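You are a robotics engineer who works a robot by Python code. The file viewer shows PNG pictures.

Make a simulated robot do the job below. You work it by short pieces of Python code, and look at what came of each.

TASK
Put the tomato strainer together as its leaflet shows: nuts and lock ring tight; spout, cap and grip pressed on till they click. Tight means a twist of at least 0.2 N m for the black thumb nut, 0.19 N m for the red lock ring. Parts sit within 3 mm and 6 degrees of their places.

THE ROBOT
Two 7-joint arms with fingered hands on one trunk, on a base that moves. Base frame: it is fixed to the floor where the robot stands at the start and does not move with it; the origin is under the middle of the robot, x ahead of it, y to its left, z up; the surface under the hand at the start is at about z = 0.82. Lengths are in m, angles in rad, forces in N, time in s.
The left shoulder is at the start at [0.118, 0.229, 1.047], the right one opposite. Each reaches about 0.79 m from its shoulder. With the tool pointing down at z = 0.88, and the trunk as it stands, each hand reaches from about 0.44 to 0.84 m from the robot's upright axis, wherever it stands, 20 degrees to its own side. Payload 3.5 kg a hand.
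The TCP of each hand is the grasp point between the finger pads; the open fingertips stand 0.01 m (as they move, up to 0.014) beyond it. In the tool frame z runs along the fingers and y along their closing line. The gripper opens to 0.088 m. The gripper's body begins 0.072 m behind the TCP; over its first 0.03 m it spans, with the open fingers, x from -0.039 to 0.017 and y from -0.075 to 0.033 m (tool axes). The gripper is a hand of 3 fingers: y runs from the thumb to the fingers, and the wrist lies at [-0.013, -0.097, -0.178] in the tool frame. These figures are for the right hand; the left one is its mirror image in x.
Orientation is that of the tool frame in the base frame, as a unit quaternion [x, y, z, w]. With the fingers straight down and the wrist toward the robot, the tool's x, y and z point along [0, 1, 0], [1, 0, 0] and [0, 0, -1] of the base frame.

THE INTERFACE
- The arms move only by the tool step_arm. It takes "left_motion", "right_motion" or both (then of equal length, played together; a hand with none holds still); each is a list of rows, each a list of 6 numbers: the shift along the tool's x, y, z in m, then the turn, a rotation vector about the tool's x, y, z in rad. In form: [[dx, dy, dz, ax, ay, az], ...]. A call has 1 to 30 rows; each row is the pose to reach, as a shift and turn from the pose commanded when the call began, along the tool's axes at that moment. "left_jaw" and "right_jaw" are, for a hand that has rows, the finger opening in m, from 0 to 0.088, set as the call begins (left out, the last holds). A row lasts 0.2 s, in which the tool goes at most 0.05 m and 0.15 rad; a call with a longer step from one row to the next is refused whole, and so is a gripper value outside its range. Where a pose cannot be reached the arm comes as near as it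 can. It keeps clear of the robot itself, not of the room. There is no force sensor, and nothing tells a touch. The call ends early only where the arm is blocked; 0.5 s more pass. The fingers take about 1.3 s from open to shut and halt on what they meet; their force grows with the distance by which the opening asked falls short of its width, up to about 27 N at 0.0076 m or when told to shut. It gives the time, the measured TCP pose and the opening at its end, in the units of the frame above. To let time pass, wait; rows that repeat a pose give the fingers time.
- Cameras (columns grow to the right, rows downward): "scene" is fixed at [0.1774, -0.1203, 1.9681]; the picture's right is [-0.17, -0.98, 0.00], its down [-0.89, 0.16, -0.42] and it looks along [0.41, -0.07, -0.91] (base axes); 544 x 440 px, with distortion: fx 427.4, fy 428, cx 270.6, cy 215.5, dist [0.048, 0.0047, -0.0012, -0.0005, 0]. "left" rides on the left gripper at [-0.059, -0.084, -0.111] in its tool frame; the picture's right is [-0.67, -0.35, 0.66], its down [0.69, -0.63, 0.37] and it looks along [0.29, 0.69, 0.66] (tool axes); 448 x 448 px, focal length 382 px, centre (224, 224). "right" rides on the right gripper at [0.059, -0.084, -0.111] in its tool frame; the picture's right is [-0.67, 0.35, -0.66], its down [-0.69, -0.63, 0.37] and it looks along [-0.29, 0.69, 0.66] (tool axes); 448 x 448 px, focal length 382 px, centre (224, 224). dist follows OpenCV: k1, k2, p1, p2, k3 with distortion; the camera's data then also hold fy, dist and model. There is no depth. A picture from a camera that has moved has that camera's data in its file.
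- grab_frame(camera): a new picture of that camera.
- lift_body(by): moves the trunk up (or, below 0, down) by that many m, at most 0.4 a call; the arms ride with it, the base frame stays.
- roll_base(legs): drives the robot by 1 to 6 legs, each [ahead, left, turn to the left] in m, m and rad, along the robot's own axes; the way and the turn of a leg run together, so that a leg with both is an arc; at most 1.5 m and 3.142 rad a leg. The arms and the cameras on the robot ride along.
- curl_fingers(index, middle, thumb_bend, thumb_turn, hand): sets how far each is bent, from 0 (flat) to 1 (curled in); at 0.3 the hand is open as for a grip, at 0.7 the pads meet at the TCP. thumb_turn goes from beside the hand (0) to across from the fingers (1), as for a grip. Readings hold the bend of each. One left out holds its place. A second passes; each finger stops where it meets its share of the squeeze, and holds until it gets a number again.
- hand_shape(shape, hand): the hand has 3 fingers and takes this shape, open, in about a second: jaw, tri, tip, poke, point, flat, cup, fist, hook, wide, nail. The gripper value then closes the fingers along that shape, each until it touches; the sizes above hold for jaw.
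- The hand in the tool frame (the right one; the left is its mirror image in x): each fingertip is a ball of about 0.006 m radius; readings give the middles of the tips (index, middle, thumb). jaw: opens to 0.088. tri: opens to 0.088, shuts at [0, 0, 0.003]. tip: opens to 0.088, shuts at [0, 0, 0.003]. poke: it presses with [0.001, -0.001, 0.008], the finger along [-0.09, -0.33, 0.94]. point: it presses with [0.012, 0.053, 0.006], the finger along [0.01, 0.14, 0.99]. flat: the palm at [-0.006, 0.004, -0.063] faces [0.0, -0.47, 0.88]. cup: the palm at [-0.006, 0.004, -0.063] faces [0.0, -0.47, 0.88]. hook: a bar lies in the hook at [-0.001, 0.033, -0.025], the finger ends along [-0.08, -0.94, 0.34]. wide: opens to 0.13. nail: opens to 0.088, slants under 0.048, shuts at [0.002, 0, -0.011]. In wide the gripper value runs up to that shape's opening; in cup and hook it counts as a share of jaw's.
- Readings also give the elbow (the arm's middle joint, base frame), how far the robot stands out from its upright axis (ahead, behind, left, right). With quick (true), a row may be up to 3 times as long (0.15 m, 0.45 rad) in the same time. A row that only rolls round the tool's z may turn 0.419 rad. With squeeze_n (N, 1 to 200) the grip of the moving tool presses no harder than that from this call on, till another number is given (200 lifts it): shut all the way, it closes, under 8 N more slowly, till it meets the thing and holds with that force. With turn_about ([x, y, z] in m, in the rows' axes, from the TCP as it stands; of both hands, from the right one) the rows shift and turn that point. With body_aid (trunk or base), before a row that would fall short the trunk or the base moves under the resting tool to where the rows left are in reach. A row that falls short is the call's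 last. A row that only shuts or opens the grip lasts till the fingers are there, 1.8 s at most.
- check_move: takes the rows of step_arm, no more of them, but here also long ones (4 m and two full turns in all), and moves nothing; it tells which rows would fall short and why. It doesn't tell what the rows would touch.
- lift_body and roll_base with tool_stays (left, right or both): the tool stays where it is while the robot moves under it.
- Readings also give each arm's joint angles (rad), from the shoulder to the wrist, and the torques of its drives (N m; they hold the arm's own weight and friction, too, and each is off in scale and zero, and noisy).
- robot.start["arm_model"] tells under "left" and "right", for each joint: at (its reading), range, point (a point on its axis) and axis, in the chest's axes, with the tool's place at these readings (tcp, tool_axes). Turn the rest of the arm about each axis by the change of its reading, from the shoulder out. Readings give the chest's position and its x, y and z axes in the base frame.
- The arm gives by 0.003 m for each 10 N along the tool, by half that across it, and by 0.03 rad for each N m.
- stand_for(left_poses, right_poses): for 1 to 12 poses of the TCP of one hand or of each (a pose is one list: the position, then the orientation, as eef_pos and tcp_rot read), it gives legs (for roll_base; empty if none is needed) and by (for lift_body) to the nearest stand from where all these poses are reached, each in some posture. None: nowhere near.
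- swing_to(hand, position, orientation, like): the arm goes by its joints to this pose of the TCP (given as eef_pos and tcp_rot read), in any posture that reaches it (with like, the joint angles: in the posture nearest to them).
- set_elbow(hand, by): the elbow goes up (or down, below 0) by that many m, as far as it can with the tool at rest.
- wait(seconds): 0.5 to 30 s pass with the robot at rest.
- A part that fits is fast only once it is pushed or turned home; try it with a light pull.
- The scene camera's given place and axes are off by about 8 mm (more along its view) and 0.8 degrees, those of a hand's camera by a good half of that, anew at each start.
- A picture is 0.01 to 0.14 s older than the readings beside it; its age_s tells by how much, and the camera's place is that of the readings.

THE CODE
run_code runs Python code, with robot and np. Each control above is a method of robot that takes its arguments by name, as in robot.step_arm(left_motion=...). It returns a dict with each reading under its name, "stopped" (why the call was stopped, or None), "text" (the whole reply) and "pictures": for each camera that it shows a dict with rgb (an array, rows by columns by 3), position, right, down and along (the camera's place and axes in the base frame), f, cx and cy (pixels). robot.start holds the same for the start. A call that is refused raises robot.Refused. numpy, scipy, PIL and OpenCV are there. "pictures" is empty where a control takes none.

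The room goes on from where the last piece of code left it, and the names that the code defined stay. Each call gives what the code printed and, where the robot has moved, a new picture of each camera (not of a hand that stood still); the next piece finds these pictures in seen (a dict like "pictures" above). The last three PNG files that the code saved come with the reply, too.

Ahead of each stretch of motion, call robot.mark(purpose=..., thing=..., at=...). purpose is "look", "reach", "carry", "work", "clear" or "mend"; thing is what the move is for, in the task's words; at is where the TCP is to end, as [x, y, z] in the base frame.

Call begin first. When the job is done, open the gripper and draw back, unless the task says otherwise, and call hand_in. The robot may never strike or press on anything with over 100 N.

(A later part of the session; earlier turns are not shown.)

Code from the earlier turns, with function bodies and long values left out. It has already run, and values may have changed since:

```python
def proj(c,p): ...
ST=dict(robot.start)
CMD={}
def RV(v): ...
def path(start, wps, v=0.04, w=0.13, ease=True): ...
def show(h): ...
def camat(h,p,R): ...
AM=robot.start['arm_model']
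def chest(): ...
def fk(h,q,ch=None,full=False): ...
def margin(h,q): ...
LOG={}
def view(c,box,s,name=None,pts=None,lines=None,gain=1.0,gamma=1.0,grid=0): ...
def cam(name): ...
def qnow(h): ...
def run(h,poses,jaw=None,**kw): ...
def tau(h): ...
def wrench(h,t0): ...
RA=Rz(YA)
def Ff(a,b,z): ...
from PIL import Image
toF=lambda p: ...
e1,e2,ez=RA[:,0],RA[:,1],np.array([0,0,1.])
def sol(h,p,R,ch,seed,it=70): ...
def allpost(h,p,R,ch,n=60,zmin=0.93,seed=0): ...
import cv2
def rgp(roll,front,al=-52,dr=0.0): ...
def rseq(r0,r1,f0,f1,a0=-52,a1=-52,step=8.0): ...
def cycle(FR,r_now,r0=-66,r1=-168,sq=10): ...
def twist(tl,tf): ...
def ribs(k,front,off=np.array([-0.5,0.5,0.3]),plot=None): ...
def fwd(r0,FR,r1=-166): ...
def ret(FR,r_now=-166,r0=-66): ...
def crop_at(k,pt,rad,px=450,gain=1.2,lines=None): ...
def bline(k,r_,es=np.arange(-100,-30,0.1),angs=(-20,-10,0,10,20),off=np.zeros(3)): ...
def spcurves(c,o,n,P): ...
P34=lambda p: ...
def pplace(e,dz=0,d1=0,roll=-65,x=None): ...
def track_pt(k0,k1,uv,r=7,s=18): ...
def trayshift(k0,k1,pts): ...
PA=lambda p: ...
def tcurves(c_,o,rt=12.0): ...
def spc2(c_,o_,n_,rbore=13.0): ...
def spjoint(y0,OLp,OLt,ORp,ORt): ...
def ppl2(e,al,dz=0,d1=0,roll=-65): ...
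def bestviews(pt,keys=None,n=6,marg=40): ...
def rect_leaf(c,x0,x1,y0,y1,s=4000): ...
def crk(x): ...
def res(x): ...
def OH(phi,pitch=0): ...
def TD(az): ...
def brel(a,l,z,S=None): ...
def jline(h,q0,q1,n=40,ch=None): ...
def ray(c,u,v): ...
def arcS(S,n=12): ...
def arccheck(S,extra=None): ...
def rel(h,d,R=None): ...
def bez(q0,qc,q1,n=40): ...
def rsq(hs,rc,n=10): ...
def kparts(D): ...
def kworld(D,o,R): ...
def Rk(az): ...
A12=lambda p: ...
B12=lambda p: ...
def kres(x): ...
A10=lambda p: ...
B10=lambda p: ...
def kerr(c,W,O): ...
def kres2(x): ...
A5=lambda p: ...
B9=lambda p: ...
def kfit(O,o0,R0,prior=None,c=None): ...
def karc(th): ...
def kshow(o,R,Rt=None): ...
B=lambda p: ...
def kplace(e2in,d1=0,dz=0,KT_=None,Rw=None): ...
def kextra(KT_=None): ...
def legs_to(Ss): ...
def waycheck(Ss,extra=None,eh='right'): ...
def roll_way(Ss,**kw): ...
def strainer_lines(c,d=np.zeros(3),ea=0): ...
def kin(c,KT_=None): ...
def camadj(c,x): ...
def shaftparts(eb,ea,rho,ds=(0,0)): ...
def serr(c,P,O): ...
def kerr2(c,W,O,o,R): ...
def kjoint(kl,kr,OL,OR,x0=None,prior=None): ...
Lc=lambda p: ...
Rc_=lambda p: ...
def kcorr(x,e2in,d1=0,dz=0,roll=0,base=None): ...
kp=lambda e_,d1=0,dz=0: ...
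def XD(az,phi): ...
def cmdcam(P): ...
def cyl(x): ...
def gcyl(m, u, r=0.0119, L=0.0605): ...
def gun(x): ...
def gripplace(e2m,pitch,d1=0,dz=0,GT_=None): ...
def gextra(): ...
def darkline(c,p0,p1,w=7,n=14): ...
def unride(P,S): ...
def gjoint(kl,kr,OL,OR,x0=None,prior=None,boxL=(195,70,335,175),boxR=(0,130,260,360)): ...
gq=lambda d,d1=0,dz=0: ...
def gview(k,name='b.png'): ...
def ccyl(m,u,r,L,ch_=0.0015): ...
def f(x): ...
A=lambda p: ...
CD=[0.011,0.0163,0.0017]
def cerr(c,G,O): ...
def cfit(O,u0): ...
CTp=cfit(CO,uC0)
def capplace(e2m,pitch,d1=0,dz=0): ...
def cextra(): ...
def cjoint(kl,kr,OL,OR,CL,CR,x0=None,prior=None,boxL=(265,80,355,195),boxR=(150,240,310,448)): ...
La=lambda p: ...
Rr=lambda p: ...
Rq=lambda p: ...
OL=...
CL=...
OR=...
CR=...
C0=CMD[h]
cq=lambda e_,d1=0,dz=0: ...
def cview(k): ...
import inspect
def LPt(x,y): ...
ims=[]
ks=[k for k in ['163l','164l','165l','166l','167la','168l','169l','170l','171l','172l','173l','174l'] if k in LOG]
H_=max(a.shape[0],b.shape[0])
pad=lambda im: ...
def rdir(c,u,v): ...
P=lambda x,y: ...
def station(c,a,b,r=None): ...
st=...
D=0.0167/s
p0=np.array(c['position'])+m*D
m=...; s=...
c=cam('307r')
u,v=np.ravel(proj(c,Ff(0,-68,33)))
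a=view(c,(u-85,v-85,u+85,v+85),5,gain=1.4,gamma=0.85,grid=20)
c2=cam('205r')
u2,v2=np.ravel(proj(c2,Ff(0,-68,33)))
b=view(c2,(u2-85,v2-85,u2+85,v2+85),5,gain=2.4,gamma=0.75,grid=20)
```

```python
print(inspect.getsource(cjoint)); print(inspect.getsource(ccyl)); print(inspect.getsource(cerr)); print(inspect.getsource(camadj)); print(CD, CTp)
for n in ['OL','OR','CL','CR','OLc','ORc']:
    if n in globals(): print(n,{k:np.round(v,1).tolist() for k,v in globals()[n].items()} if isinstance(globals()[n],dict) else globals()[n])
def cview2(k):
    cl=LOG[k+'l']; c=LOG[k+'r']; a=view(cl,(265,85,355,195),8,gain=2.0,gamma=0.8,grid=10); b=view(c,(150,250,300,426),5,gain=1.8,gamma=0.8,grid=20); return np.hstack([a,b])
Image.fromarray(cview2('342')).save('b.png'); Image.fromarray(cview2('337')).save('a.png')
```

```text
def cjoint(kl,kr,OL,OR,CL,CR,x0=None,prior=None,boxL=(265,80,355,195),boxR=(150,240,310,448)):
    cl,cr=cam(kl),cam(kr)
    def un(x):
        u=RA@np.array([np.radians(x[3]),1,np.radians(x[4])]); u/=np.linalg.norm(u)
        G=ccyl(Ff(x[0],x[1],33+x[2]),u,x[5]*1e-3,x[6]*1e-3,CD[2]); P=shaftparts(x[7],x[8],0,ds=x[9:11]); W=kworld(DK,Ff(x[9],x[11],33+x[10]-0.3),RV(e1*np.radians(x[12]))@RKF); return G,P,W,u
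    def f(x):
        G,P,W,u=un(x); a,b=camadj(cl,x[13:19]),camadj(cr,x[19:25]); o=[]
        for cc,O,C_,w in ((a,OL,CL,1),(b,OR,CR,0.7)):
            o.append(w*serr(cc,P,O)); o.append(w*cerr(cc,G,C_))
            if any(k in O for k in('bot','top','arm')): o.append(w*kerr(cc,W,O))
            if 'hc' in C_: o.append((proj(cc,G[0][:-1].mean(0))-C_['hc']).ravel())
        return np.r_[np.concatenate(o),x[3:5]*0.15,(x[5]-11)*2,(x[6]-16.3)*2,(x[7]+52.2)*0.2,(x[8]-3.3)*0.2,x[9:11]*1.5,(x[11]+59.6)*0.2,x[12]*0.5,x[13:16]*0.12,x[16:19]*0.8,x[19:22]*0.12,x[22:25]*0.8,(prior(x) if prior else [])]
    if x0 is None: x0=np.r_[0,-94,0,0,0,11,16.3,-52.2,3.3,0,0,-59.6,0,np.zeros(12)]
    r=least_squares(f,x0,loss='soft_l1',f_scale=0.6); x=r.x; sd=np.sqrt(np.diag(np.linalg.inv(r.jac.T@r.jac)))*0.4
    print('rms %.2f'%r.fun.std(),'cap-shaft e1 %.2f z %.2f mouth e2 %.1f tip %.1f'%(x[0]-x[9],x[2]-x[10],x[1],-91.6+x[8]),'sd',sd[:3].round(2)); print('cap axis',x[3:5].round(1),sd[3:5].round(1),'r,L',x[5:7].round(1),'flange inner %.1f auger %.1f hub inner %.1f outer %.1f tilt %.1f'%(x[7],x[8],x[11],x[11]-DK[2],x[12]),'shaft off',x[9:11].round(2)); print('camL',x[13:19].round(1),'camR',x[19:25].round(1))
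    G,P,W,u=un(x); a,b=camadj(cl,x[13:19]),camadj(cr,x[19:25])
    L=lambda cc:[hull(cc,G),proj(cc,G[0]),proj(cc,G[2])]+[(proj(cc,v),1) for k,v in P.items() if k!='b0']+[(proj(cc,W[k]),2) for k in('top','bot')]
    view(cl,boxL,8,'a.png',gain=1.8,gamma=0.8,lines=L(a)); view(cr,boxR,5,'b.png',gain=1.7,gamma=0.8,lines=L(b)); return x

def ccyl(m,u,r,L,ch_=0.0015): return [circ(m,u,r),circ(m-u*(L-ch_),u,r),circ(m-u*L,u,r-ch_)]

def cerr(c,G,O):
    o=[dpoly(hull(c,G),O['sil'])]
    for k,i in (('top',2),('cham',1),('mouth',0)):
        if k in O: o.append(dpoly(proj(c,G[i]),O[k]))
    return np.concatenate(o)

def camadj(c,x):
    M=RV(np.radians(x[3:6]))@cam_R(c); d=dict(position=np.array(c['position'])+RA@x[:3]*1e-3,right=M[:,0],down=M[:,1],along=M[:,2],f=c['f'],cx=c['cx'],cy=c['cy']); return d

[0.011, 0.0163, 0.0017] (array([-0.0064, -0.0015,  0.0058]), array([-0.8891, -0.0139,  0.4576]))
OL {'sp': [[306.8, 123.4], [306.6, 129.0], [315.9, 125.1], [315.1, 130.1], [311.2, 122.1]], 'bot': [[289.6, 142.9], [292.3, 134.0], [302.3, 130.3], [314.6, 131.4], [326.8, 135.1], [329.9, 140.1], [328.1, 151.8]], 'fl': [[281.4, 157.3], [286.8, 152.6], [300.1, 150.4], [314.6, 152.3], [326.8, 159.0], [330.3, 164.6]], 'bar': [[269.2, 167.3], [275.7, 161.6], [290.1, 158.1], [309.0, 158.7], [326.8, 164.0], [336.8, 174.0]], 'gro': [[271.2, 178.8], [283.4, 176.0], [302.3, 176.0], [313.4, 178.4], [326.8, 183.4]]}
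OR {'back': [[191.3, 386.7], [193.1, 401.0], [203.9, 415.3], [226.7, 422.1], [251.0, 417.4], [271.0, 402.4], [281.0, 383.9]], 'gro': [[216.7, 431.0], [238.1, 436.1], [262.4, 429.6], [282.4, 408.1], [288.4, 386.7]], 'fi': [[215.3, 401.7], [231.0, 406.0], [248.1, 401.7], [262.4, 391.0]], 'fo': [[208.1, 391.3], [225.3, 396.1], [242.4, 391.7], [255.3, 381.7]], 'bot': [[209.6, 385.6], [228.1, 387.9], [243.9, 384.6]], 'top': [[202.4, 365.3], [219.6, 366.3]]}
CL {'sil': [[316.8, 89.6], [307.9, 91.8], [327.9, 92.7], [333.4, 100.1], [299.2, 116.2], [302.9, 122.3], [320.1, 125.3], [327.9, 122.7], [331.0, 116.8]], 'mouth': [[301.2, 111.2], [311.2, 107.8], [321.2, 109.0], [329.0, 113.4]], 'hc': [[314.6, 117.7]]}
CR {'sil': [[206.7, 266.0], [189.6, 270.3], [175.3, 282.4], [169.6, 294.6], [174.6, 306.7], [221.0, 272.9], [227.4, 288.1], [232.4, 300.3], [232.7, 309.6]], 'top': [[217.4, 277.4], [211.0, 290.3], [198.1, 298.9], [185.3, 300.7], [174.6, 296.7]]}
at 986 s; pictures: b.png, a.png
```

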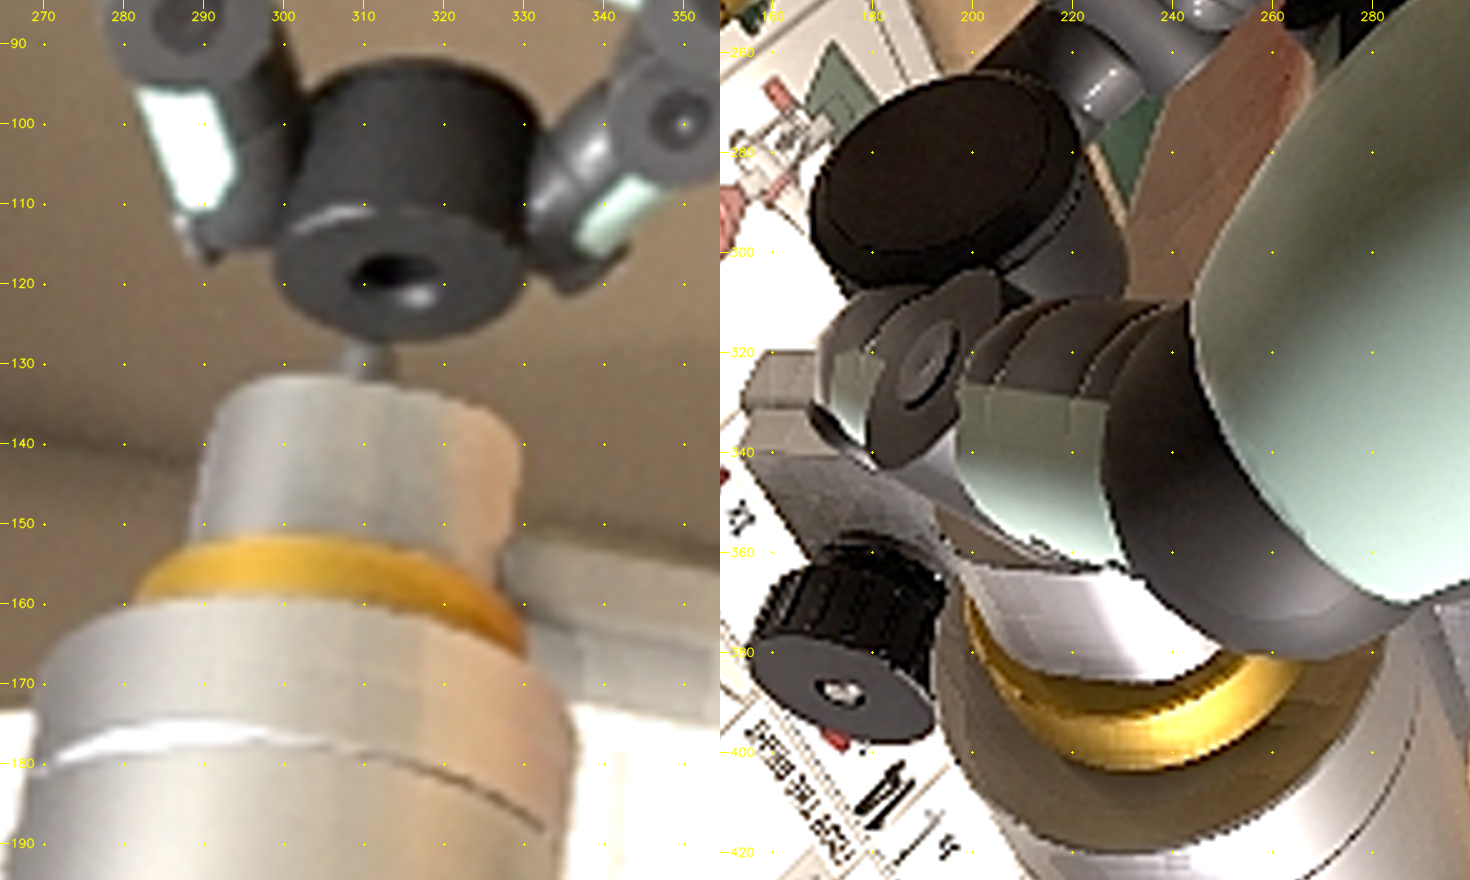

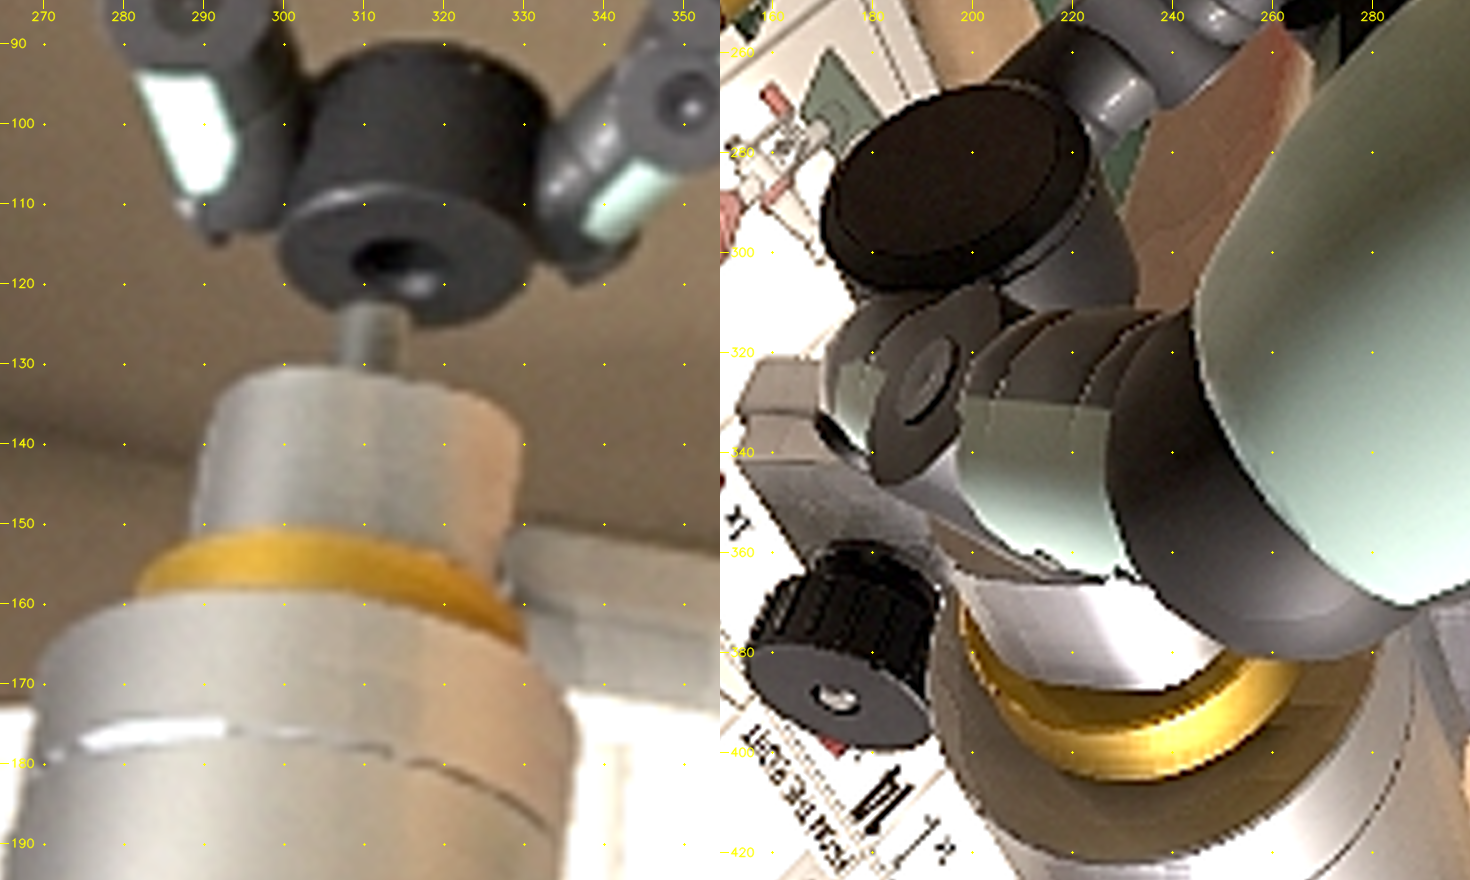

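```python
Lq=lambda p:[[265-0.5+(x+0.5)/8,85-0.5+(y+0.5)/8] for x,y in p]
Rq2=lambda p:[[150-0.5+(x-720+0.5)/5,250-0.5+(y+0.5)/5] for x,y in p]
OL0,OR0,CL0,CR0=OL,OR,CL,CR
x337=cjoint('337l','337r',OL0,OR0,CL0,CR0)
A_=np.array
OL={k:A_(Lq(v)) for k,v in dict(sp=[(342,350),(341,372),(398,355),(397,378),(370,341)],bot=[(197,475),(217,408),(295,375),(400,383),(495,415),(521,450),(510,540)],fl=[(135,590),(180,552),(290,535),(400,548),(495,600),(526,645)],bar=[(38,675),(90,625),(205,597),(355,602),(495,645),(576,725)],gro=[(50,768),(150,742),(300,738),(395,757),(495,800)]).items()}
CL={k:A_(Lq(v)) for k,v in dict(sil=[(415,58),(345,75),(500,80),(540,140),(272,270),(302,315),(440,338),(500,318),(527,272)],mouth=[(290,232),(370,207),(450,217),(512,250)],hc=[(396,280)]).items()}
OR={k:A_(Rq2(v)) for k,v in dict(back=[(935,680),(943,745),(995,815),(1110,852),(1235,828),(1335,752),(1385,660)],gro=[(1290,875),(1340,838),(1385,785),(1415,705)],fi=[(1055,752),(1130,772),(1215,750),(1290,695)],fo=[(1020,700),(1100,718),(1190,698),(1250,655)],bot=[(1020,665),(1115,682),(1195,670)],top=[(985,565),(1070,575)]).items()}
CR={k:A_(Rq2(v)) for k,v in dict(sil=[(995,72),(910,93),(838,155),(809,215),(835,280),(1065,110),(1100,185),(1126,250),(1128,295)],top=[(1050,130),(1015,195),(950,238),(885,248),(832,228)]).items()}
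x342=cjoint('342l','342r',OL,OR,CL,CR)
print(toF(CMD['right'][0]), toF(cq(-92.5)[0]), toF(C0[0]))
```

```text
rms 0.40 cap-shaft e1 -0.74 z -1.12 mouth e2 -93.2 tip -87.9 sd [0.37 0.38 0.26]
cap axis [-0.8  0.3] [0.7 0.7] r,L [10.7 15.8] flange inner -52.3 auger 3.7 hub inner -59.8 outer -75.5 tilt 0.4 shaft off [ 0.34 -0.28]
camL [ 0.7  4.6  0.4 -0.3  0.  -0.2] camR [ 1.5  3.9  0.2 -0.3 -0.  -0.2]
rms 0.61 cap-shaft e1 0.91 z -0.89 mouth e2 -93.3 tip -88.3 sd [0.36 0.39 0.27]
cap axis [-0.5 -0.9] [0.7 0.7] r,L [10.7 16. ] flange inner -52.4 auger 3.3 hub inner -59.6 outer -75.3 tilt 0.1 shaft off [ 0.06 -0.25]
camL [-1.1  4.4  0.3 -0.3  0.  -0. ] camR [ 2.6  3.4 -0.1 -0.1 -0.1  0.1]
[  -4.2236 -103.156    32.1054] [  -4.2236 -103.156    32.1054] [  -4.8236 -103.856    31.0054]
at 986 s; pictures: a.png, b.png
```

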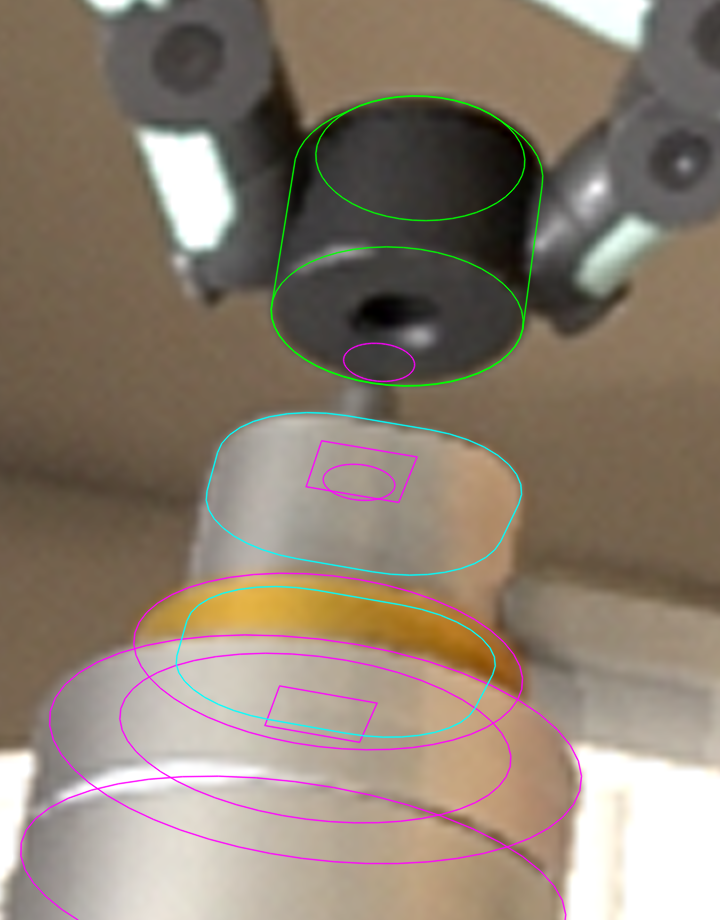

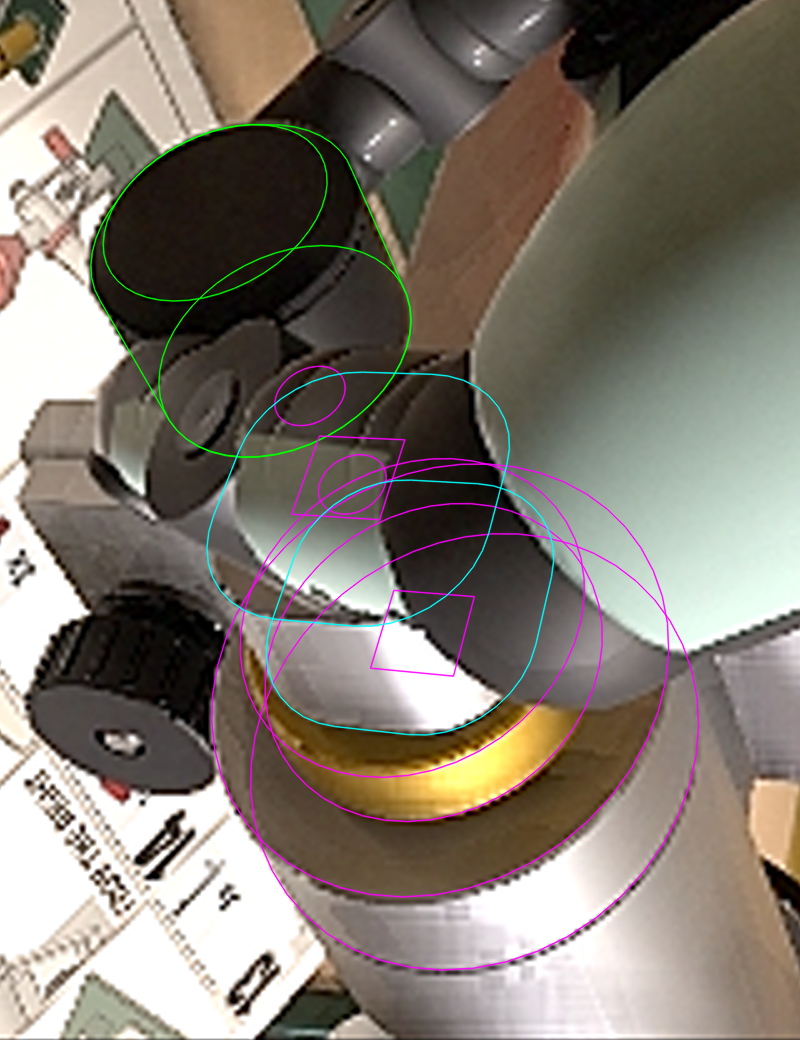

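```python
ch=chest()
SH={'point':(np.array([-0.012,0.053,0.006]),np.array([-0.01,0.14,0.99])),'poke':(np.array([-0.001,-0.001,0.008]),np.array([0.09,-0.33,0.94]))}
def FR(shape,roll,yaw=0,pitch=0):
    # finger along -e2 (leaned by yaw toward +e1 and pitch down); roll=-90: tool y along +e1
    f=SH[shape][1]/np.linalg.norm(SH[shape][1]); yt=np.array([0,1.,0]); yt-=f*(yt@f); yt/=np.linalg.norm(yt); Tt=np.c_[np.cross(yt,f),yt,f]
    y=RV(e2*np.radians(roll))@-ez; W=np.c_[np.cross(y,-e2),y,-e2]
    return RV(ez*np.radians(yaw))@RV(e1*np.radians(pitch))@W@Tt.T
def fpose(shape,e_,roll,yaw=0,pitch=0,d1=0,dz=0):
    R=FR(shape,roll,yaw,pitch); return Ff(d1,e_,33+dz)-R@SH[shape][0],R
print(RA.T@FR('point',-90), RA.T@FR('point',-90,10,0)@SH['point'][1], RA.T@FR('point',-90,0,10)@SH['point'][1])
print('shoulder',toF(fk('left',qnow('left'),ch,True)[2][1]))
print(AM['left']['rg'].round(2))
for shape in ('point','poke'):
  for roll in (-120,-90,-60,-30,0):
    p,R=fpose(shape,172,roll)
    o=allpost('left',p,R,ch,n=24,zmin=0.9)
    print(shape,roll,'cam',toF(camat('left',p,R)['position']).round(0),[(q.round(2).tolist(),round(margin('left',q).min(),2),toF(el).round(0).tolist()) for q,el in o[:3]])
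```

```text
[[ 0.0014  0.9901 -0.14  ]
 [ 0.01   -0.14   -0.9901]
 [-0.9999 -0.     -0.0101]] [ 0.1736 -0.9847  0.    ] [ 0.     -0.9847 -0.1736]
shoulder [-358.7649  601.0824   75.2522]
[[-1.15  2.97]
 [-0.4   2.57]
 [-2.57  2.57]
 [ 0.03  2.51]
 [-2.86  2.86]
 [-2.86  2.86]
 [-3.    3.  ]]
point -120 cam [-124.  302.   21.] [([2.2, 0.68, -2.24, 1.99, -0.28, -1.55, -2.04], np.float64(0.33), [-75.0, 558.0, 170.0]), ([1.39, 0.84, -1.27, 2.0, -0.59, -0.82, -2.97], np.float64(0.03), [-74.0, 661.0, -18.0])]
point -90 cam [-113.  302.   85.] [([2.38, 0.73, -2.22, 2.14, -0.05, -1.3, -1.77], np.float64(0.34), [-96.0, 566.0, 223.0]), ([1.52, 0.87, -1.23, 2.15, 0.07, -0.96, -2.88], np.float64(0.12), [-65.0, 657.0, 19.0]), ([1.3, 0.77, -0.98, 2.15, 2.83, 0.92, -0.56], np.float64(0.03), [-81.0, 656.0, -43.0])]
point -60 cam [-72. 302. 134.] [([2.46, 0.88, -2.1, 2.16, 0.08, -0.8, -1.68], np.float64(0.35), [-109.0, 607.0, 248.0]), ([1.86, 0.98, -1.4, 2.17, 0.52, -0.86, -2.51], np.float64(0.35), [-64.0, 656.0, 115.0]), ([2.43, 0.9, -2.06, 2.16, 2.83, 0.8, 0.99], np.float64(0.03), [-105.0, 611.0, 241.0])]
point -30 cam [-12. 302. 157.] [([1.79, 0.98, -1.15, 2.03, -2.29, 0.77, -0.04], np.float64(0.49), [-64.0, 662.0, 106.0]), ([2.26, 1.03, -1.74, 2.03, 0.9, -0.38, -2.37], np.float64(0.48), [-93.0, 653.0, 210.0]), ([2.57, 0.94, -2.13, 2.02, -0.01, -0.24, -1.35], np.float64(0.39), [-128.0, 623.0, 273.0])]
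point 0 cam [ 52. 302. 146.] [([1.83, 0.98, -1.13, 1.79, -1.53, 0.75, -0.28], np.float64(0.72), [-64.0, 658.0, 115.0]), ([2.29, 1.03, -1.76, 1.79, -0.7, 0.36, -0.66], np.float64(0.68), [-95.0, 650.0, 216.0]), ([2.66, 0.87, -2.3, 1.78, 0.69, 0.41, -1.87], np.float64(0.27), [-141.0, 606.0, 289.0])]
poke -120 cam [-122.  261.   21.] [([1.86, 0.61, -1.83, 1.84, -0.06, -1.92, -2.17], np.float64(0.68), [-60.0, 553.0, 75.0])]
poke -90 cam [-111.  261.   83.] [([1.91, 0.67, -1.64, 2.03, 0.41, -1.8, -2.17], np.float64(0.49), [-59.0, 565.0, 99.0])]
poke -60 cam [-71. 261. 132.] [([1.77, 0.7, -1.22, 2.04, 0.9, -1.68, -2.38], np.float64(0.47), [-56.0, 584.0, 72.0])]
poke -30 cam [-12. 261. 155.] [([2.25, 0.84, -1.6, 1.89, -2.25, 1.07, 0.16], np.float64(0.61), [-86.0, 594.0, 207.0]), ([2.29, 0.84, -1.65, 1.89, 1.46, -1.03, -2.4], np.float64(0.6), [-90.0, 593.0, 215.0]), ([1.86, 0.76, -1.11, 1.89, 1.46, -1.51, -2.46], np.float64(0.55), [-58.0, 592.0, 105.0])]
poke 0 cam [ 50. 261. 144.] [([1.94, 0.78, -1.13, 1.6, -1.87, 1.39, -0.31], np.float64(0.91), [-61.0, 593.0, 129.0]), ([2.21, 0.84, -1.54, 1.61, -1.49, 1.06, -0.27], np.float64(0.76), [-82.0, 596.0, 198.0]), ([2.21, 0.84, -1.53, 1.61, 2.23, -1.07, -2.84], np.float64(0.16), [-81.0, 596.0, 197.0])]
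at 986 s; pictures: none, as the robot has not moved
```

```python
q0=qnow('left'); res=[]
for shape in ('point','poke'):
  for roll in range(-180,180,30):
    for yaw in (0,10):
      p,R=fpose(shape,172,roll,yaw)
      for q,el in allpost('left',p,R,ch,n=14,zmin=0.99,seed=roll+200):
        if margin('left',q).min()>0.25: res.append((round(float(np.linalg.norm((q-q0)*[1.5,1.5,1.2,1,0.7,0.8,0.5])),2),shape,roll,yaw,q.round(2).tolist(),round(float(margin('left',q).min()),2),toF(el).round(0).tolist(),toF(camat('left',p,R)['position']).round(0).tolist()))
res.sort()
for r_ in res[:24]: print(r_)
print(ST['left_bend'],ST['left_fingertips'])
```

```text
(2.22, 'poke', -60, 10, [2.16, 0.65, -1.6, 2.0, 1.11, -1.76, -1.93], 0.52, [-78.0, 541.0, 170.0], [-86.0, 247.0, 132.0])
(2.41, 'poke', -60, 0, [2.08, 0.76, -1.56, 2.05, 0.92, -1.51, -2.15], 0.47, [-69.0, 578.0, 158.0], [-71.0, 261.0, 132.0])
(2.48, 'poke', -90, 0, [1.68, 0.66, -1.39, 2.03, 0.28, -1.73, -2.43], 0.49, [-58.0, 581.0, 35.0], [-111.0, 261.0, 83.0])
(2.62, 'point', -60, 10, [1.97, 0.87, -1.49, 2.19, 0.6, -1.2, -2.24], 0.33, [-63.0, 618.0, 136.0], [-93.0, 287.0, 134.0])
(2.65, 'poke', 0, 10, [2.14, 0.82, -1.41, 1.67, 2.03, -1.18, -2.47], 0.53, [-76.0, 592.0, 182.0], [34.0, 268.0, 144.0])
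(2.65, 'poke', 150, 0, [1.89, 0.34, -2.23, 0.73, -0.72, -2.4, -1.96], 0.33, [-80.0, 484.0, 51.0], [12.0, 261.0, -89.0])
(2.68, 'point', -90, 10, [1.82, 0.8, -1.55, 2.17, 0.21, -1.4, -2.47], 0.34, [-56.0, 608.0, 85.0], [-134.0, 280.0, 85.0])
(2.83, 'point', -90, 0, [1.98, 0.9, -1.76, 2.16, -0.06, -1.1, -2.29], 0.36, [-63.0, 628.0, 133.0], [-113.0, 302.0, 85.0])
(2.88, 'point', -60, 0, [1.87, 0.98, -1.41, 2.17, 0.52, -0.86, -2.49], 0.35, [-64.0, 655.0, 118.0], [-72.0, 302.0, 134.0])
(2.89, 'point', 60, 0, [2.36, 0.73, -2.29, 1.24, -1.97, -1.31, 2.66], 0.27, [-93.0, 566.0, 218.0], [124.0, 302.0, 45.0])
(2.91, 'point', 0, 10, [1.96, 1.0, -1.28, 1.9, 1.62, -0.66, -2.55], 0.46, [-70.0, 656.0, 146.0], [28.0, 309.0, 146.0])
(3.01, 'point', 60, 10, [2.43, 0.83, -2.28, 1.48, -1.98, -0.99, 2.47], 0.28, [-102.0, 595.0, 237.0], [99.0, 321.0, 45.0])
(3.09, 'point', 90, 10, [1.86, 0.91, -1.54, 1.36, 0.13, 0.94, -0.53], 1.02, [-60.0, 637.0, 106.0], [89.0, 319.0, -19.0])
(3.2, 'point', -30, 0, [2.7, 0.85, -2.3, 2.02, 2.47, 0.3, 2.27], 0.27, [-150.0, 601.0, 298.0], [-12.0, 302.0, 157.0])
(3.29, 'point', 90, 0, [1.85, 0.76, -1.51, 1.07, -0.1, 1.31, -0.54], 1.03, [-57.0, 595.0, 93.0], [113.0, 302.0, -19.0])
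(3.5, 'point', 150, 0, [1.95, 0.66, -2.12, 1.21, 0.87, 1.59, -0.43], 0.45, [-59.0, 565.0, 98.0], [12.0, 302.0, -91.0])
(3.51, 'point', 150, 10, [2.0, 0.73, -2.15, 1.44, 1.11, 1.48, -0.65], 0.41, [-60.0, 582.0, 118.0], [-11.0, 302.0, -91.0])
(3.54, 'poke', 60, 10, [1.86, 0.69, -1.17, 1.11, -1.01, 1.54, -0.39], 1.07, [-58.0, 573.0, 98.0], [104.0, 280.0, 45.0])
(3.55, 'poke', 90, 10, [1.86, 0.63, -1.44, 0.9, -0.44, 1.71, -0.53], 0.86, [-60.0, 554.0, 85.0], [94.0, 279.0, -17.0])
(3.6, 'point', -150, 10, [1.99, 0.69, -2.1, 1.84, 1.71, 1.62, -0.38], 0.47, [-60.0, 570.0, 113.0], [-122.0, 282.0, -39.0])
(3.61, 'point', -150, 0, [2.08, 0.65, -2.27, 1.75, 1.58, 1.64, -0.1], 0.3, [-66.0, 556.0, 135.0], [-101.0, 302.0, -39.0])
(3.62, 'point', 0, 0, [1.62, 0.85, -0.82, 1.78, -1.81, 1.03, -0.31], 0.73, [-59.0, 643.0, 56.0], [52.0, 302.0, 146.0])
(3.67, 'point', 0, 10, [1.68, 0.88, -0.9, 1.89, -2.07, 0.99, 0.08], 0.62, [-58.0, 643.0, 72.0], [28.0, 309.0, 146.0])
(3.69, 'point', -30, 0, [1.82, 0.99, -1.19, 2.03, -2.28, 0.74, -0.01], 0.49, [-65.0, 663.0, 112.0], [-12.0, 302.0, 157.0])
[0.42, 0.42, 0.43, 0.99] [[-0.0053, 0.0365, 0.0028], [0.009, 0.0369, 0.0027], [0.0001, -0.038, 0.0019]]
at 986 s; pictures: none, as the robot has not moved
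```

```python
seenp=set()
for k,c in LOG.items():
    if 'tips' in c:
        t=np.array(c['tips']); 
        if np.linalg.norm(t[0]-t[1])>0.022:
            key=tuple(np.round(t*150).astype(int).ravel())
            if key not in seenp: seenp.add(key); print(k,(t*1e3).round(0).tolist())
```

```text
27r [[-0.0, 49.0, 2.0], [-7.0, -3.0, -39.0], [0.0, -50.0, 1.0]]
28r [[1.0, 21.0, -11.0], [-8.0, -3.0, -39.0], [1.0, -21.0, -12.0]]
31r [[2.0, 13.0, -11.0], [-8.0, -3.0, -39.0], [2.0, -16.0, -12.0]]
32r [[3.0, 5.0, -11.0], [-7.0, -4.0, -40.0], [2.0, -9.0, -11.0]]
33r [[1.0, 20.0, -10.0], [-8.0, -3.0, -40.0], [1.0, -20.0, -10.0]]
34r [[1.0, 21.0, -11.0], [-8.0, -3.0, -40.0], [1.0, -20.0, -12.0]]
35r [[2.0, 11.0, -10.0], [-8.0, -3.0, -40.0], [2.0, -15.0, -12.0]]
36r [[3.0, 10.0, -12.0], [-7.0, -2.0, -48.0], [2.0, -14.0, -11.0]]
37r [[2.0, 10.0, -9.0], [-7.0, -2.0, -48.0], [2.0, -15.0, -11.0]]
38r [[2.0, 11.0, -9.0], [-7.0, -2.0, -48.0], [3.0, -16.0, -12.0]]
40r [[3.0, 6.0, -12.0], [-7.0, -2.0, -48.0], [2.0, -12.0, -13.0]]
50r [[3.0, 4.0, -11.0], [-8.0, -3.0, -40.0], [2.0, -8.0, -12.0]]
51r [[0.0, 36.0, -4.0], [-8.0, -3.0, -40.0], [-1.0, -35.0, -5.0]]
52r [[-0.0, 49.0, 2.0], [-8.0, -3.0, -40.0], [-0.0, -48.0, 2.0]]
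53r [[-0.0, 26.0, 3.0], [-6.0, -3.0, -40.0], [0.0, -26.0, 2.0]]
55r [[1.0, 24.0, 3.0], [-6.0, -3.0, -40.0], [0.0, -26.0, 2.0]]
58r [[0.0, 22.0, 3.0], [-6.0, -3.0, -40.0], [0.0, -21.0, 2.0]]
60r [[1.0, 8.0, 3.0], [-7.0, -4.0, -46.0], [1.0, -9.0, 3.0]]
62r [[1.0, 8.0, 2.0], [-7.0, -3.0, -46.0], [0.0, -8.0, 2.0]]
64r [[1.0, 4.0, 4.0], [-7.0, -3.0, -44.0], [-0.0, -4.0, 3.0]]
65r [[0.0, 27.0, 4.0], [-7.0, -4.0, -40.0], [0.0, -28.0, 3.0]]
69r [[3.0, 12.0, -11.0], [-7.0, -3.0, -41.0], [3.0, -15.0, -12.0]]
85r [[4.0, 1.0, -9.0], [-7.0, -3.0, -44.0], [2.0, -6.0, -12.0]]
86r [[0.0, 25.0, 3.0], [-7.0, -4.0, -39.0], [-0.0, -27.0, 3.0]]
120ra [[0.0, 14.0, 3.0], [-6.0, -2.0, -44.0], [0.0, -14.0, 2.0]]
120rc [[1.0, 16.0, 3.0], [-6.0, -2.0, -49.0], [-4.0, -14.0, 1.0]]
124r [[0.0, 13.0, 3.0], [-7.0, -3.0, -46.0], [-0.0, -19.0, 4.0]]
125r [[0.0, 13.0, 3.0], [-7.0, -1.0, -49.0], [-0.0, -18.0, 3.0]]
129r [[0.0, 36.0, 3.0], [-7.0, -3.0, -40.0], [0.0, -38.0, 3.0]]
131r [[-0.0, 40.0, 3.0], [-7.0, -3.0, -40.0], [0.0, -38.0, 3.0]]
132r0 [[-0.0, 36.0, 2.0], [-7.0, -3.0, -40.0], [-1.0, -36.0, 3.0]]
132r1 [[-0.0, 35.0, 4.0], [-7.0, -3.0, -40.0], [-0.0, -36.0, 2.0]]
132r3 [[-1.0, 37.0, 4.0], [-7.0, -3.0, -40.0], [-1.0, -36.0, 3.0]]
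133r [[-0.0, 38.0, 3.0], [-7.0, -3.0, -40.0], [-0.0, -37.0, 3.0]]
134r [[-0.0, 38.0, 3.0], [-7.0, -3.0, -40.0], [0.0, -36.0, 3.0]]
136ra [[0.0, 17.0, 4.0], [-8.0, -3.0, -39.0], [-0.0, -18.0, 3.0]]
136rb [[1.0, 15.0, 4.0], [-7.0, -1.0, -49.0], [-0.0, -15.0, 2.0]]
137ra [[1.0, 15.0, 3.0], [-6.0, -3.0, -42.0], [-0.0, -15.0, 1.0]]
139rb [[1.0, 12.0, 2.0], [-7.0, -2.0, -49.0], [-5.0, -17.0, 3.0]]
142rb [[1.0, 14.0, 4.0], [-7.0, -2.0, -49.0], [-4.0, -16.0, 2.0]]
185l [[-0.0, 46.0, 3.0], [8.0, -3.0, -39.0], [0.0, -51.0, 1.0]]
186l [[0.0, 29.0, 3.0], [8.0, -3.0, -40.0], [1.0, -29.0, 1.0]]
187l [[-2.0, 18.0, 2.0], [7.0, -3.0, -45.0], [0.0, -20.0, 2.0]]
188l [[-0.0, 18.0, 5.0], [7.0, -2.0, -49.0], [0.0, -21.0, 3.0]]
191l [[1.0, 19.0, 4.0], [7.0, -4.0, -48.0], [0.0, -21.0, 3.0]]
192l [[0.0, 30.0, 3.0], [7.0, -4.0, -39.0], [0.0, -31.0, 2.0]]
193r [[-0.0, 29.0, 3.0], [-8.0, -3.0, -40.0], [0.0, -30.0, 2.0]]
195r [[1.0, 18.0, 3.0], [-7.0, -3.0, -50.0], [-1.0, -20.0, 2.0]]
204l [[0.0, 22.0, 3.0], [7.0, -3.0, -39.0], [0.0, -23.0, 2.0]]
204r [[-0.0, 12.0, 4.0], [-7.0, -3.0, -40.0], [1.0, -14.0, 2.0]]
205l [[0.0, 10.0, 3.0], [7.0, -2.0, -50.0], [2.0, -14.0, 2.0]]
206r [[0.0, 18.0, 4.0], [-7.0, -4.0, -40.0], [-0.0, -19.0, 2.0]]
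207l [[0.0, 36.0, 4.0], [8.0, 4.0, -24.0], [0.0, -37.0, 3.0]]
209l [[0.0, 36.0, 4.0], [9.0, 57.0, 2.0], [1.0, -37.0, 3.0]]
210l [[-0.0, 34.0, 4.0], [9.0, 57.0, 2.0], [1.0, -33.0, 3.0]]
211l [[-0.0, 34.0, 4.0], [9.0, 57.0, 2.0], [1.0, -34.0, 4.0]]
212l [[-1.0, 32.0, 3.0], [9.0, 57.0, 2.0], [0.0, -30.0, 3.0]]
214l [[-6.0, 35.0, 3.0], [9.0, 57.0, 2.0], [-1.0, -38.0, 3.0]]
216l [[-6.0, 30.0, 4.0], [9.0, 57.0, 2.0], [-0.0, -23.0, 4.0]]
217l [[0.0, 34.0, -2.0], [8.0, -3.0, -40.0], [-2.0, -33.0, 2.0]]
218l [[-1.0, 30.0, -7.0], [7.0, -3.0, -41.0], [-0.0, -32.0, -6.0]]
219l [[-1.0, 32.0, -7.0], [7.0, -3.0, -41.0], [-0.0, -34.0, -8.0]]
220l [[-0.0, 29.0, -11.0], [7.0, -3.0, -48.0], [0.0, -27.0, -11.0]]
221l [[-0.0, 30.0, -11.0], [7.0, -3.0, -48.0], [0.0, -27.0, -11.0]]
222l [[-2.0, 17.0, -10.0], [7.0, -3.0, -40.0], [-2.0, -21.0, -11.0]]
226l [[-1.0, 28.0, -10.0], [6.0, -3.0, -48.0], [0.0, -27.0, -11.0]]
227l [[-5.0, 35.0, 3.0], [10.0, 54.0, 3.0], [-3.0, -39.0, 2.0]]
231l [[-8.0, 35.0, 4.0], [10.0, 54.0, 3.0], [-0.0, -22.0, 4.0]]
241l [[-5.0, 34.0, 3.0], [10.0, 54.0, 3.0], [-0.0, -21.0, 3.0]]
302r [[1.0, 14.0, 3.0], [-8.0, -3.0, -44.0], [0.0, -20.0, 3.0]]
317r [[-1.0, 12.0, 3.0], [-7.0, -3.0, -43.0], [-0.0, -18.0, 2.0]]
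331r [[-1.0, 25.0, 3.0], [-9.0, -3.0, -40.0], [0.0, -26.0, 4.0]]
334r [[-0.0, 12.0, 2.0], [-7.0, -3.0, -50.0], [1.0, -16.0, 2.0]]
at 986 s; pictures: none, as the robot has not moved
```

```python
h='right'
robot.mark(purpose='mend',thing='cap',at=cq(-77.2,-0.7,0.8)[0].round(4).tolist())
t1=tau(h)
r=run(h,path(CMD[h],[cq(-90,-0.7,0.8),cq(-85.8,-0.7,0.8)],v=0.003)); show(h); print(wrench(h,t1)[:3].round(1)@RA)
cview('344')
```

```text
right t 986.7 pos [ 0.5577 -0.7646  0.989 ] err [ 0.5952 -0.7533 -0.9054] rot err [ 0.0468  0.0953 -0.0879] gap 0.0142 
   q [1.52, 1.593, -1.063, 1.51, -1.243, 1.079, -0.876] tau [8.31, 7.83, 5.0, -0.34, 0.13, -0.41, 0.01]
[-2.594   0.7219 -0.5   ]
at 987 s; pictures: scene, right, b.png
```

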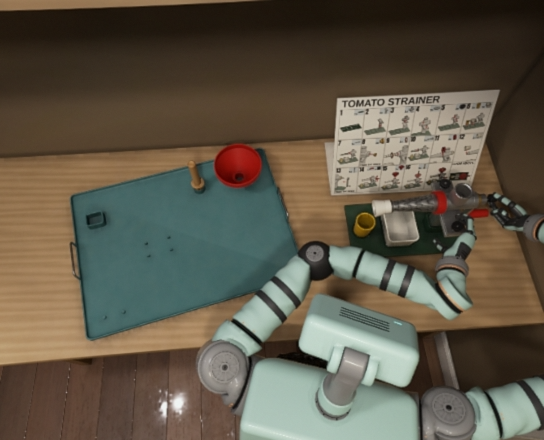

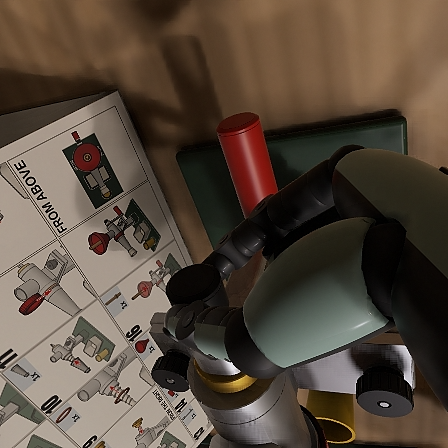

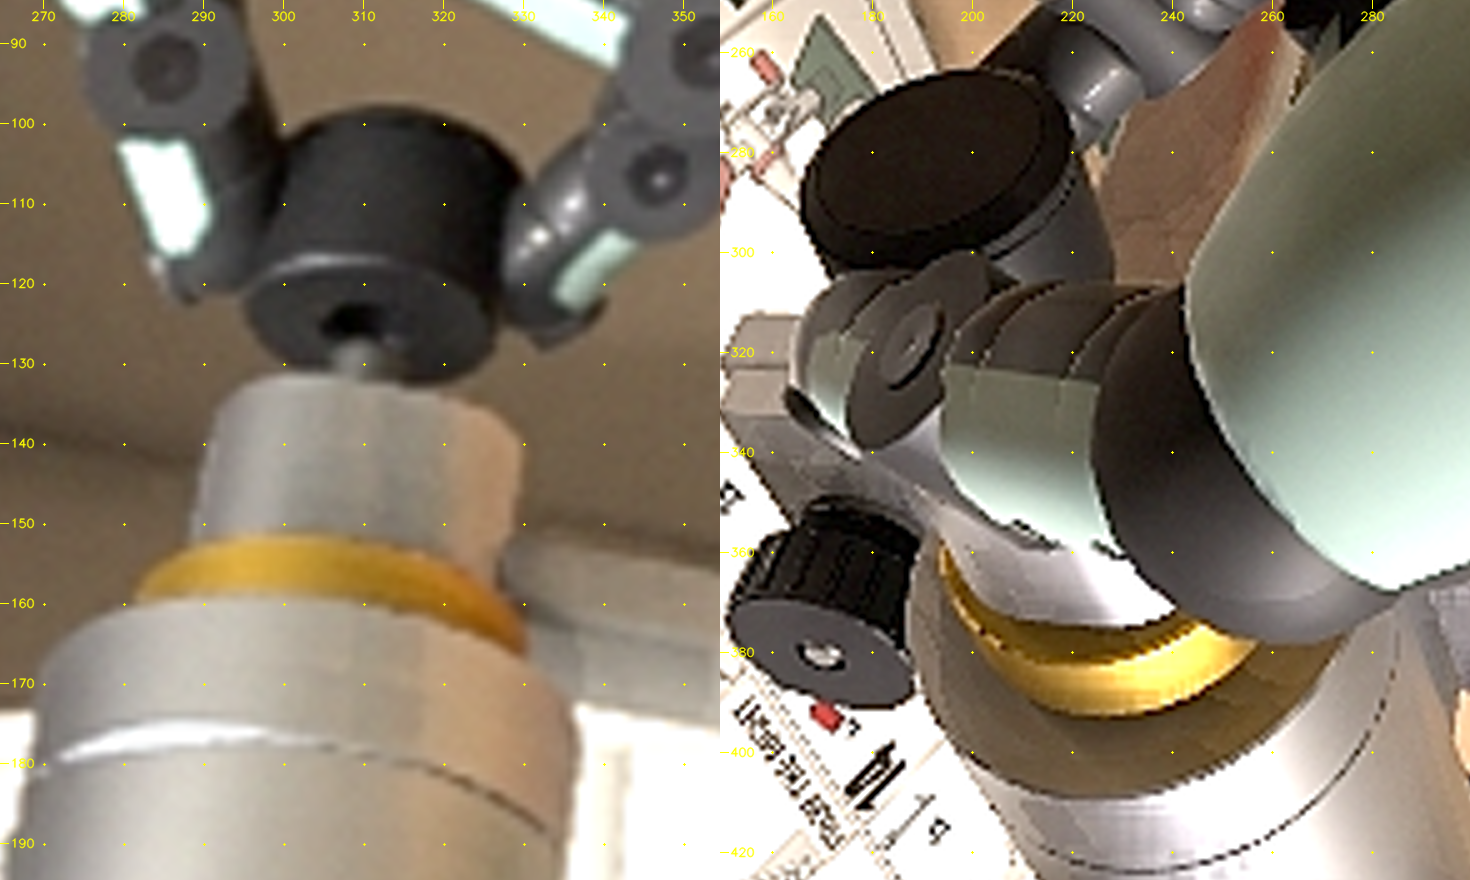

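```python
r=run(h,path(CMD[h],[cq(-77.5,-0.7,0.7)],v=0.0025)); show(h); print(wrench(h,t1)[:3].round(1)@RA)
cview('345')
```

```text
right t 988.0 pos [ 0.5586 -0.7559  0.9882] err [ 0.5916 -0.304  -1.6054] rot err [ 0.0039  0.0308 -0.0191] gap 0.0132 
   q [1.522, 1.595, -1.063, 1.539, -1.255, 1.061, -0.84] tau [8.02, 7.97, 5.49, -0.58, 0.27, -0.35, -0.11]
[-1.8967  1.7036 -1.1   ]
at 988 s; pictures: scene, right, b.png
```

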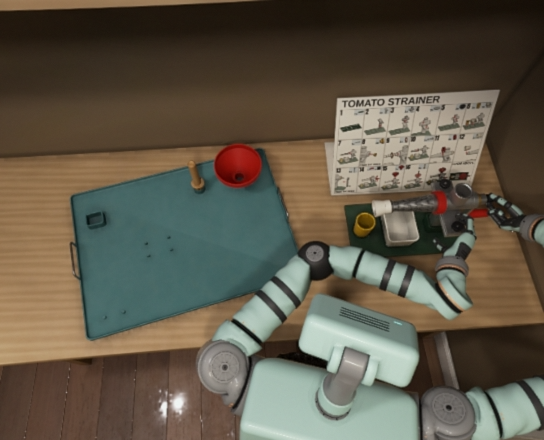

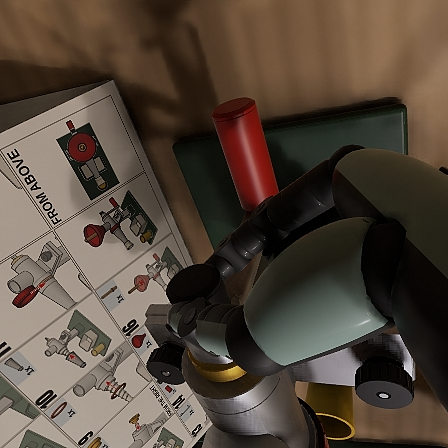

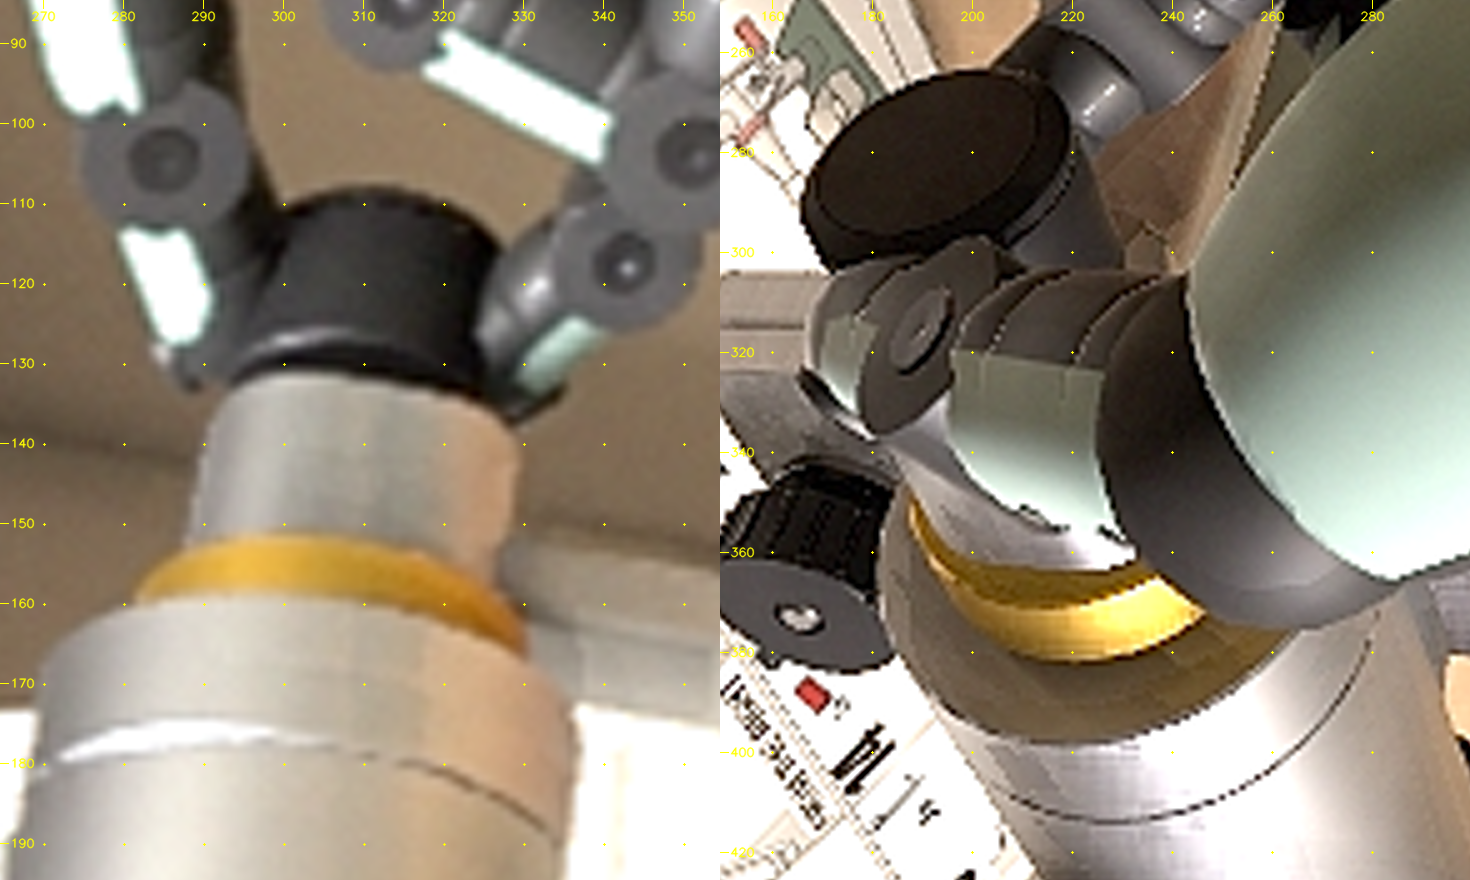

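```python
ch=chest(); q0=qnow('left')
SH['point']=(np.array([-0.012,0.053,0.006]),np.array([-0.02,0.2,0.98]))
for roll,yaw,pitch in [(-60,10,0),(-45,10,0),(-30,10,0),(-45,6,0),(-45,10,6),(-15,10,0)]:
    qs=[]
    seed=np.array([1.97,0.87,-1.49,2.19,0.6,-1.2,-2.24])
    for e_ in (168,220):
        p,R=fpose('point',e_,roll,yaw,pitch); q,e=sol('left',p,R,ch,seed); seed=q
        print(roll,yaw,pitch,e_,q.round(2),'err %.4f'%e,'margin %.2f'%margin('left',q).min(),'elbow',toF(fk('left',q,ch,True)[2][3]).round(0),'wrist',toF(fk('left',q,ch,True)[2][5]).round(0))
print(ST['left_elbow'] if 'left_elbow' in ST else [k for k in ST if 'elb' in k])
```

```text
-60 10 0 168 [ 2.04  0.9  -1.59  2.18  0.48 -1.07 -2.17] err 0.0000 margin 0.34 elbow [-67. 622. 154.] wrist [-145.  358.   71.]
-60 10 0 220 [ 2.05  1.08 -1.64  2.32  0.42 -1.03 -2.15] err 0.0001 margin 0.19 elbow [-78. 675. 161.] wrist [-145.  410.   71.]
-45 10 0 168 [ 2.05  0.95 -1.53  2.15  0.66 -0.91 -2.16] err 0.0000 margin 0.37 elbow [-70. 634. 161.] wrist [-132.  360.   98.]
-45 10 0 220 [ 2.06  1.13 -1.57  2.29  0.6  -0.85 -2.15] err 0.0000 margin 0.23 elbow [-84. 687. 169.] wrist [-132.  412.   98.]
-30 10 0 168 [ 2.07  0.99 -1.5   2.09  0.85 -0.73 -2.18] err 0.0000 margin 0.42 elbow [-74. 645. 168.] wrist [-112.  364.  121.]
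-30 10 0 220 [ 2.09  1.17 -1.55  2.22  0.81 -0.66 -2.18] err 0.0001 margin 0.29 elbow [-90. 697. 177.] wrist [-112.  416.  121.]
-45 6 0 168 [ 2.08  0.98 -1.58  2.13  0.59 -0.75 -2.2 ] err 0.0000 margin 0.38 elbow [-74. 644. 168.] wrist [-118.  369.   98.]
-45 6 0 220 [ 2.1   1.16 -1.64  2.27  0.52 -0.69 -2.17] err 0.0001 margin 0.25 elbow [-90. 696. 177.] wrist [-118.  421.   98.]
-45 10 6 168 [ 2.15  0.94 -1.56  2.11  0.86 -0.89 -2.29] err 0.0001 margin 0.40 elbow [-78. 628. 184.] wrist [-130.  353.  120.]
-45 10 6 220 [ 2.16  1.12 -1.6   2.25  0.82 -0.83 -2.3 ] err 0.0001 margin 0.26 elbow [-90. 680. 190.] wrist [-130.  405.  120.]
-15 10 0 168 [ 2.1   1.02 -1.51  2.01  1.09 -0.55 -2.26] err 0.0001 margin 0.50 elbow [-78. 653. 176.] wrist [-87. 368. 138.]
-15 10 0 220 [ 2.14  1.2  -1.58  2.14  1.09 -0.46 -2.3 ] err 0.0001 margin 0.37 elbow [-97. 703. 187.] wrist [-87. 420. 138.]
[0.4584, -0.2737, 1.0436]
at 988 s; pictures: none, as the robot has not moved
```

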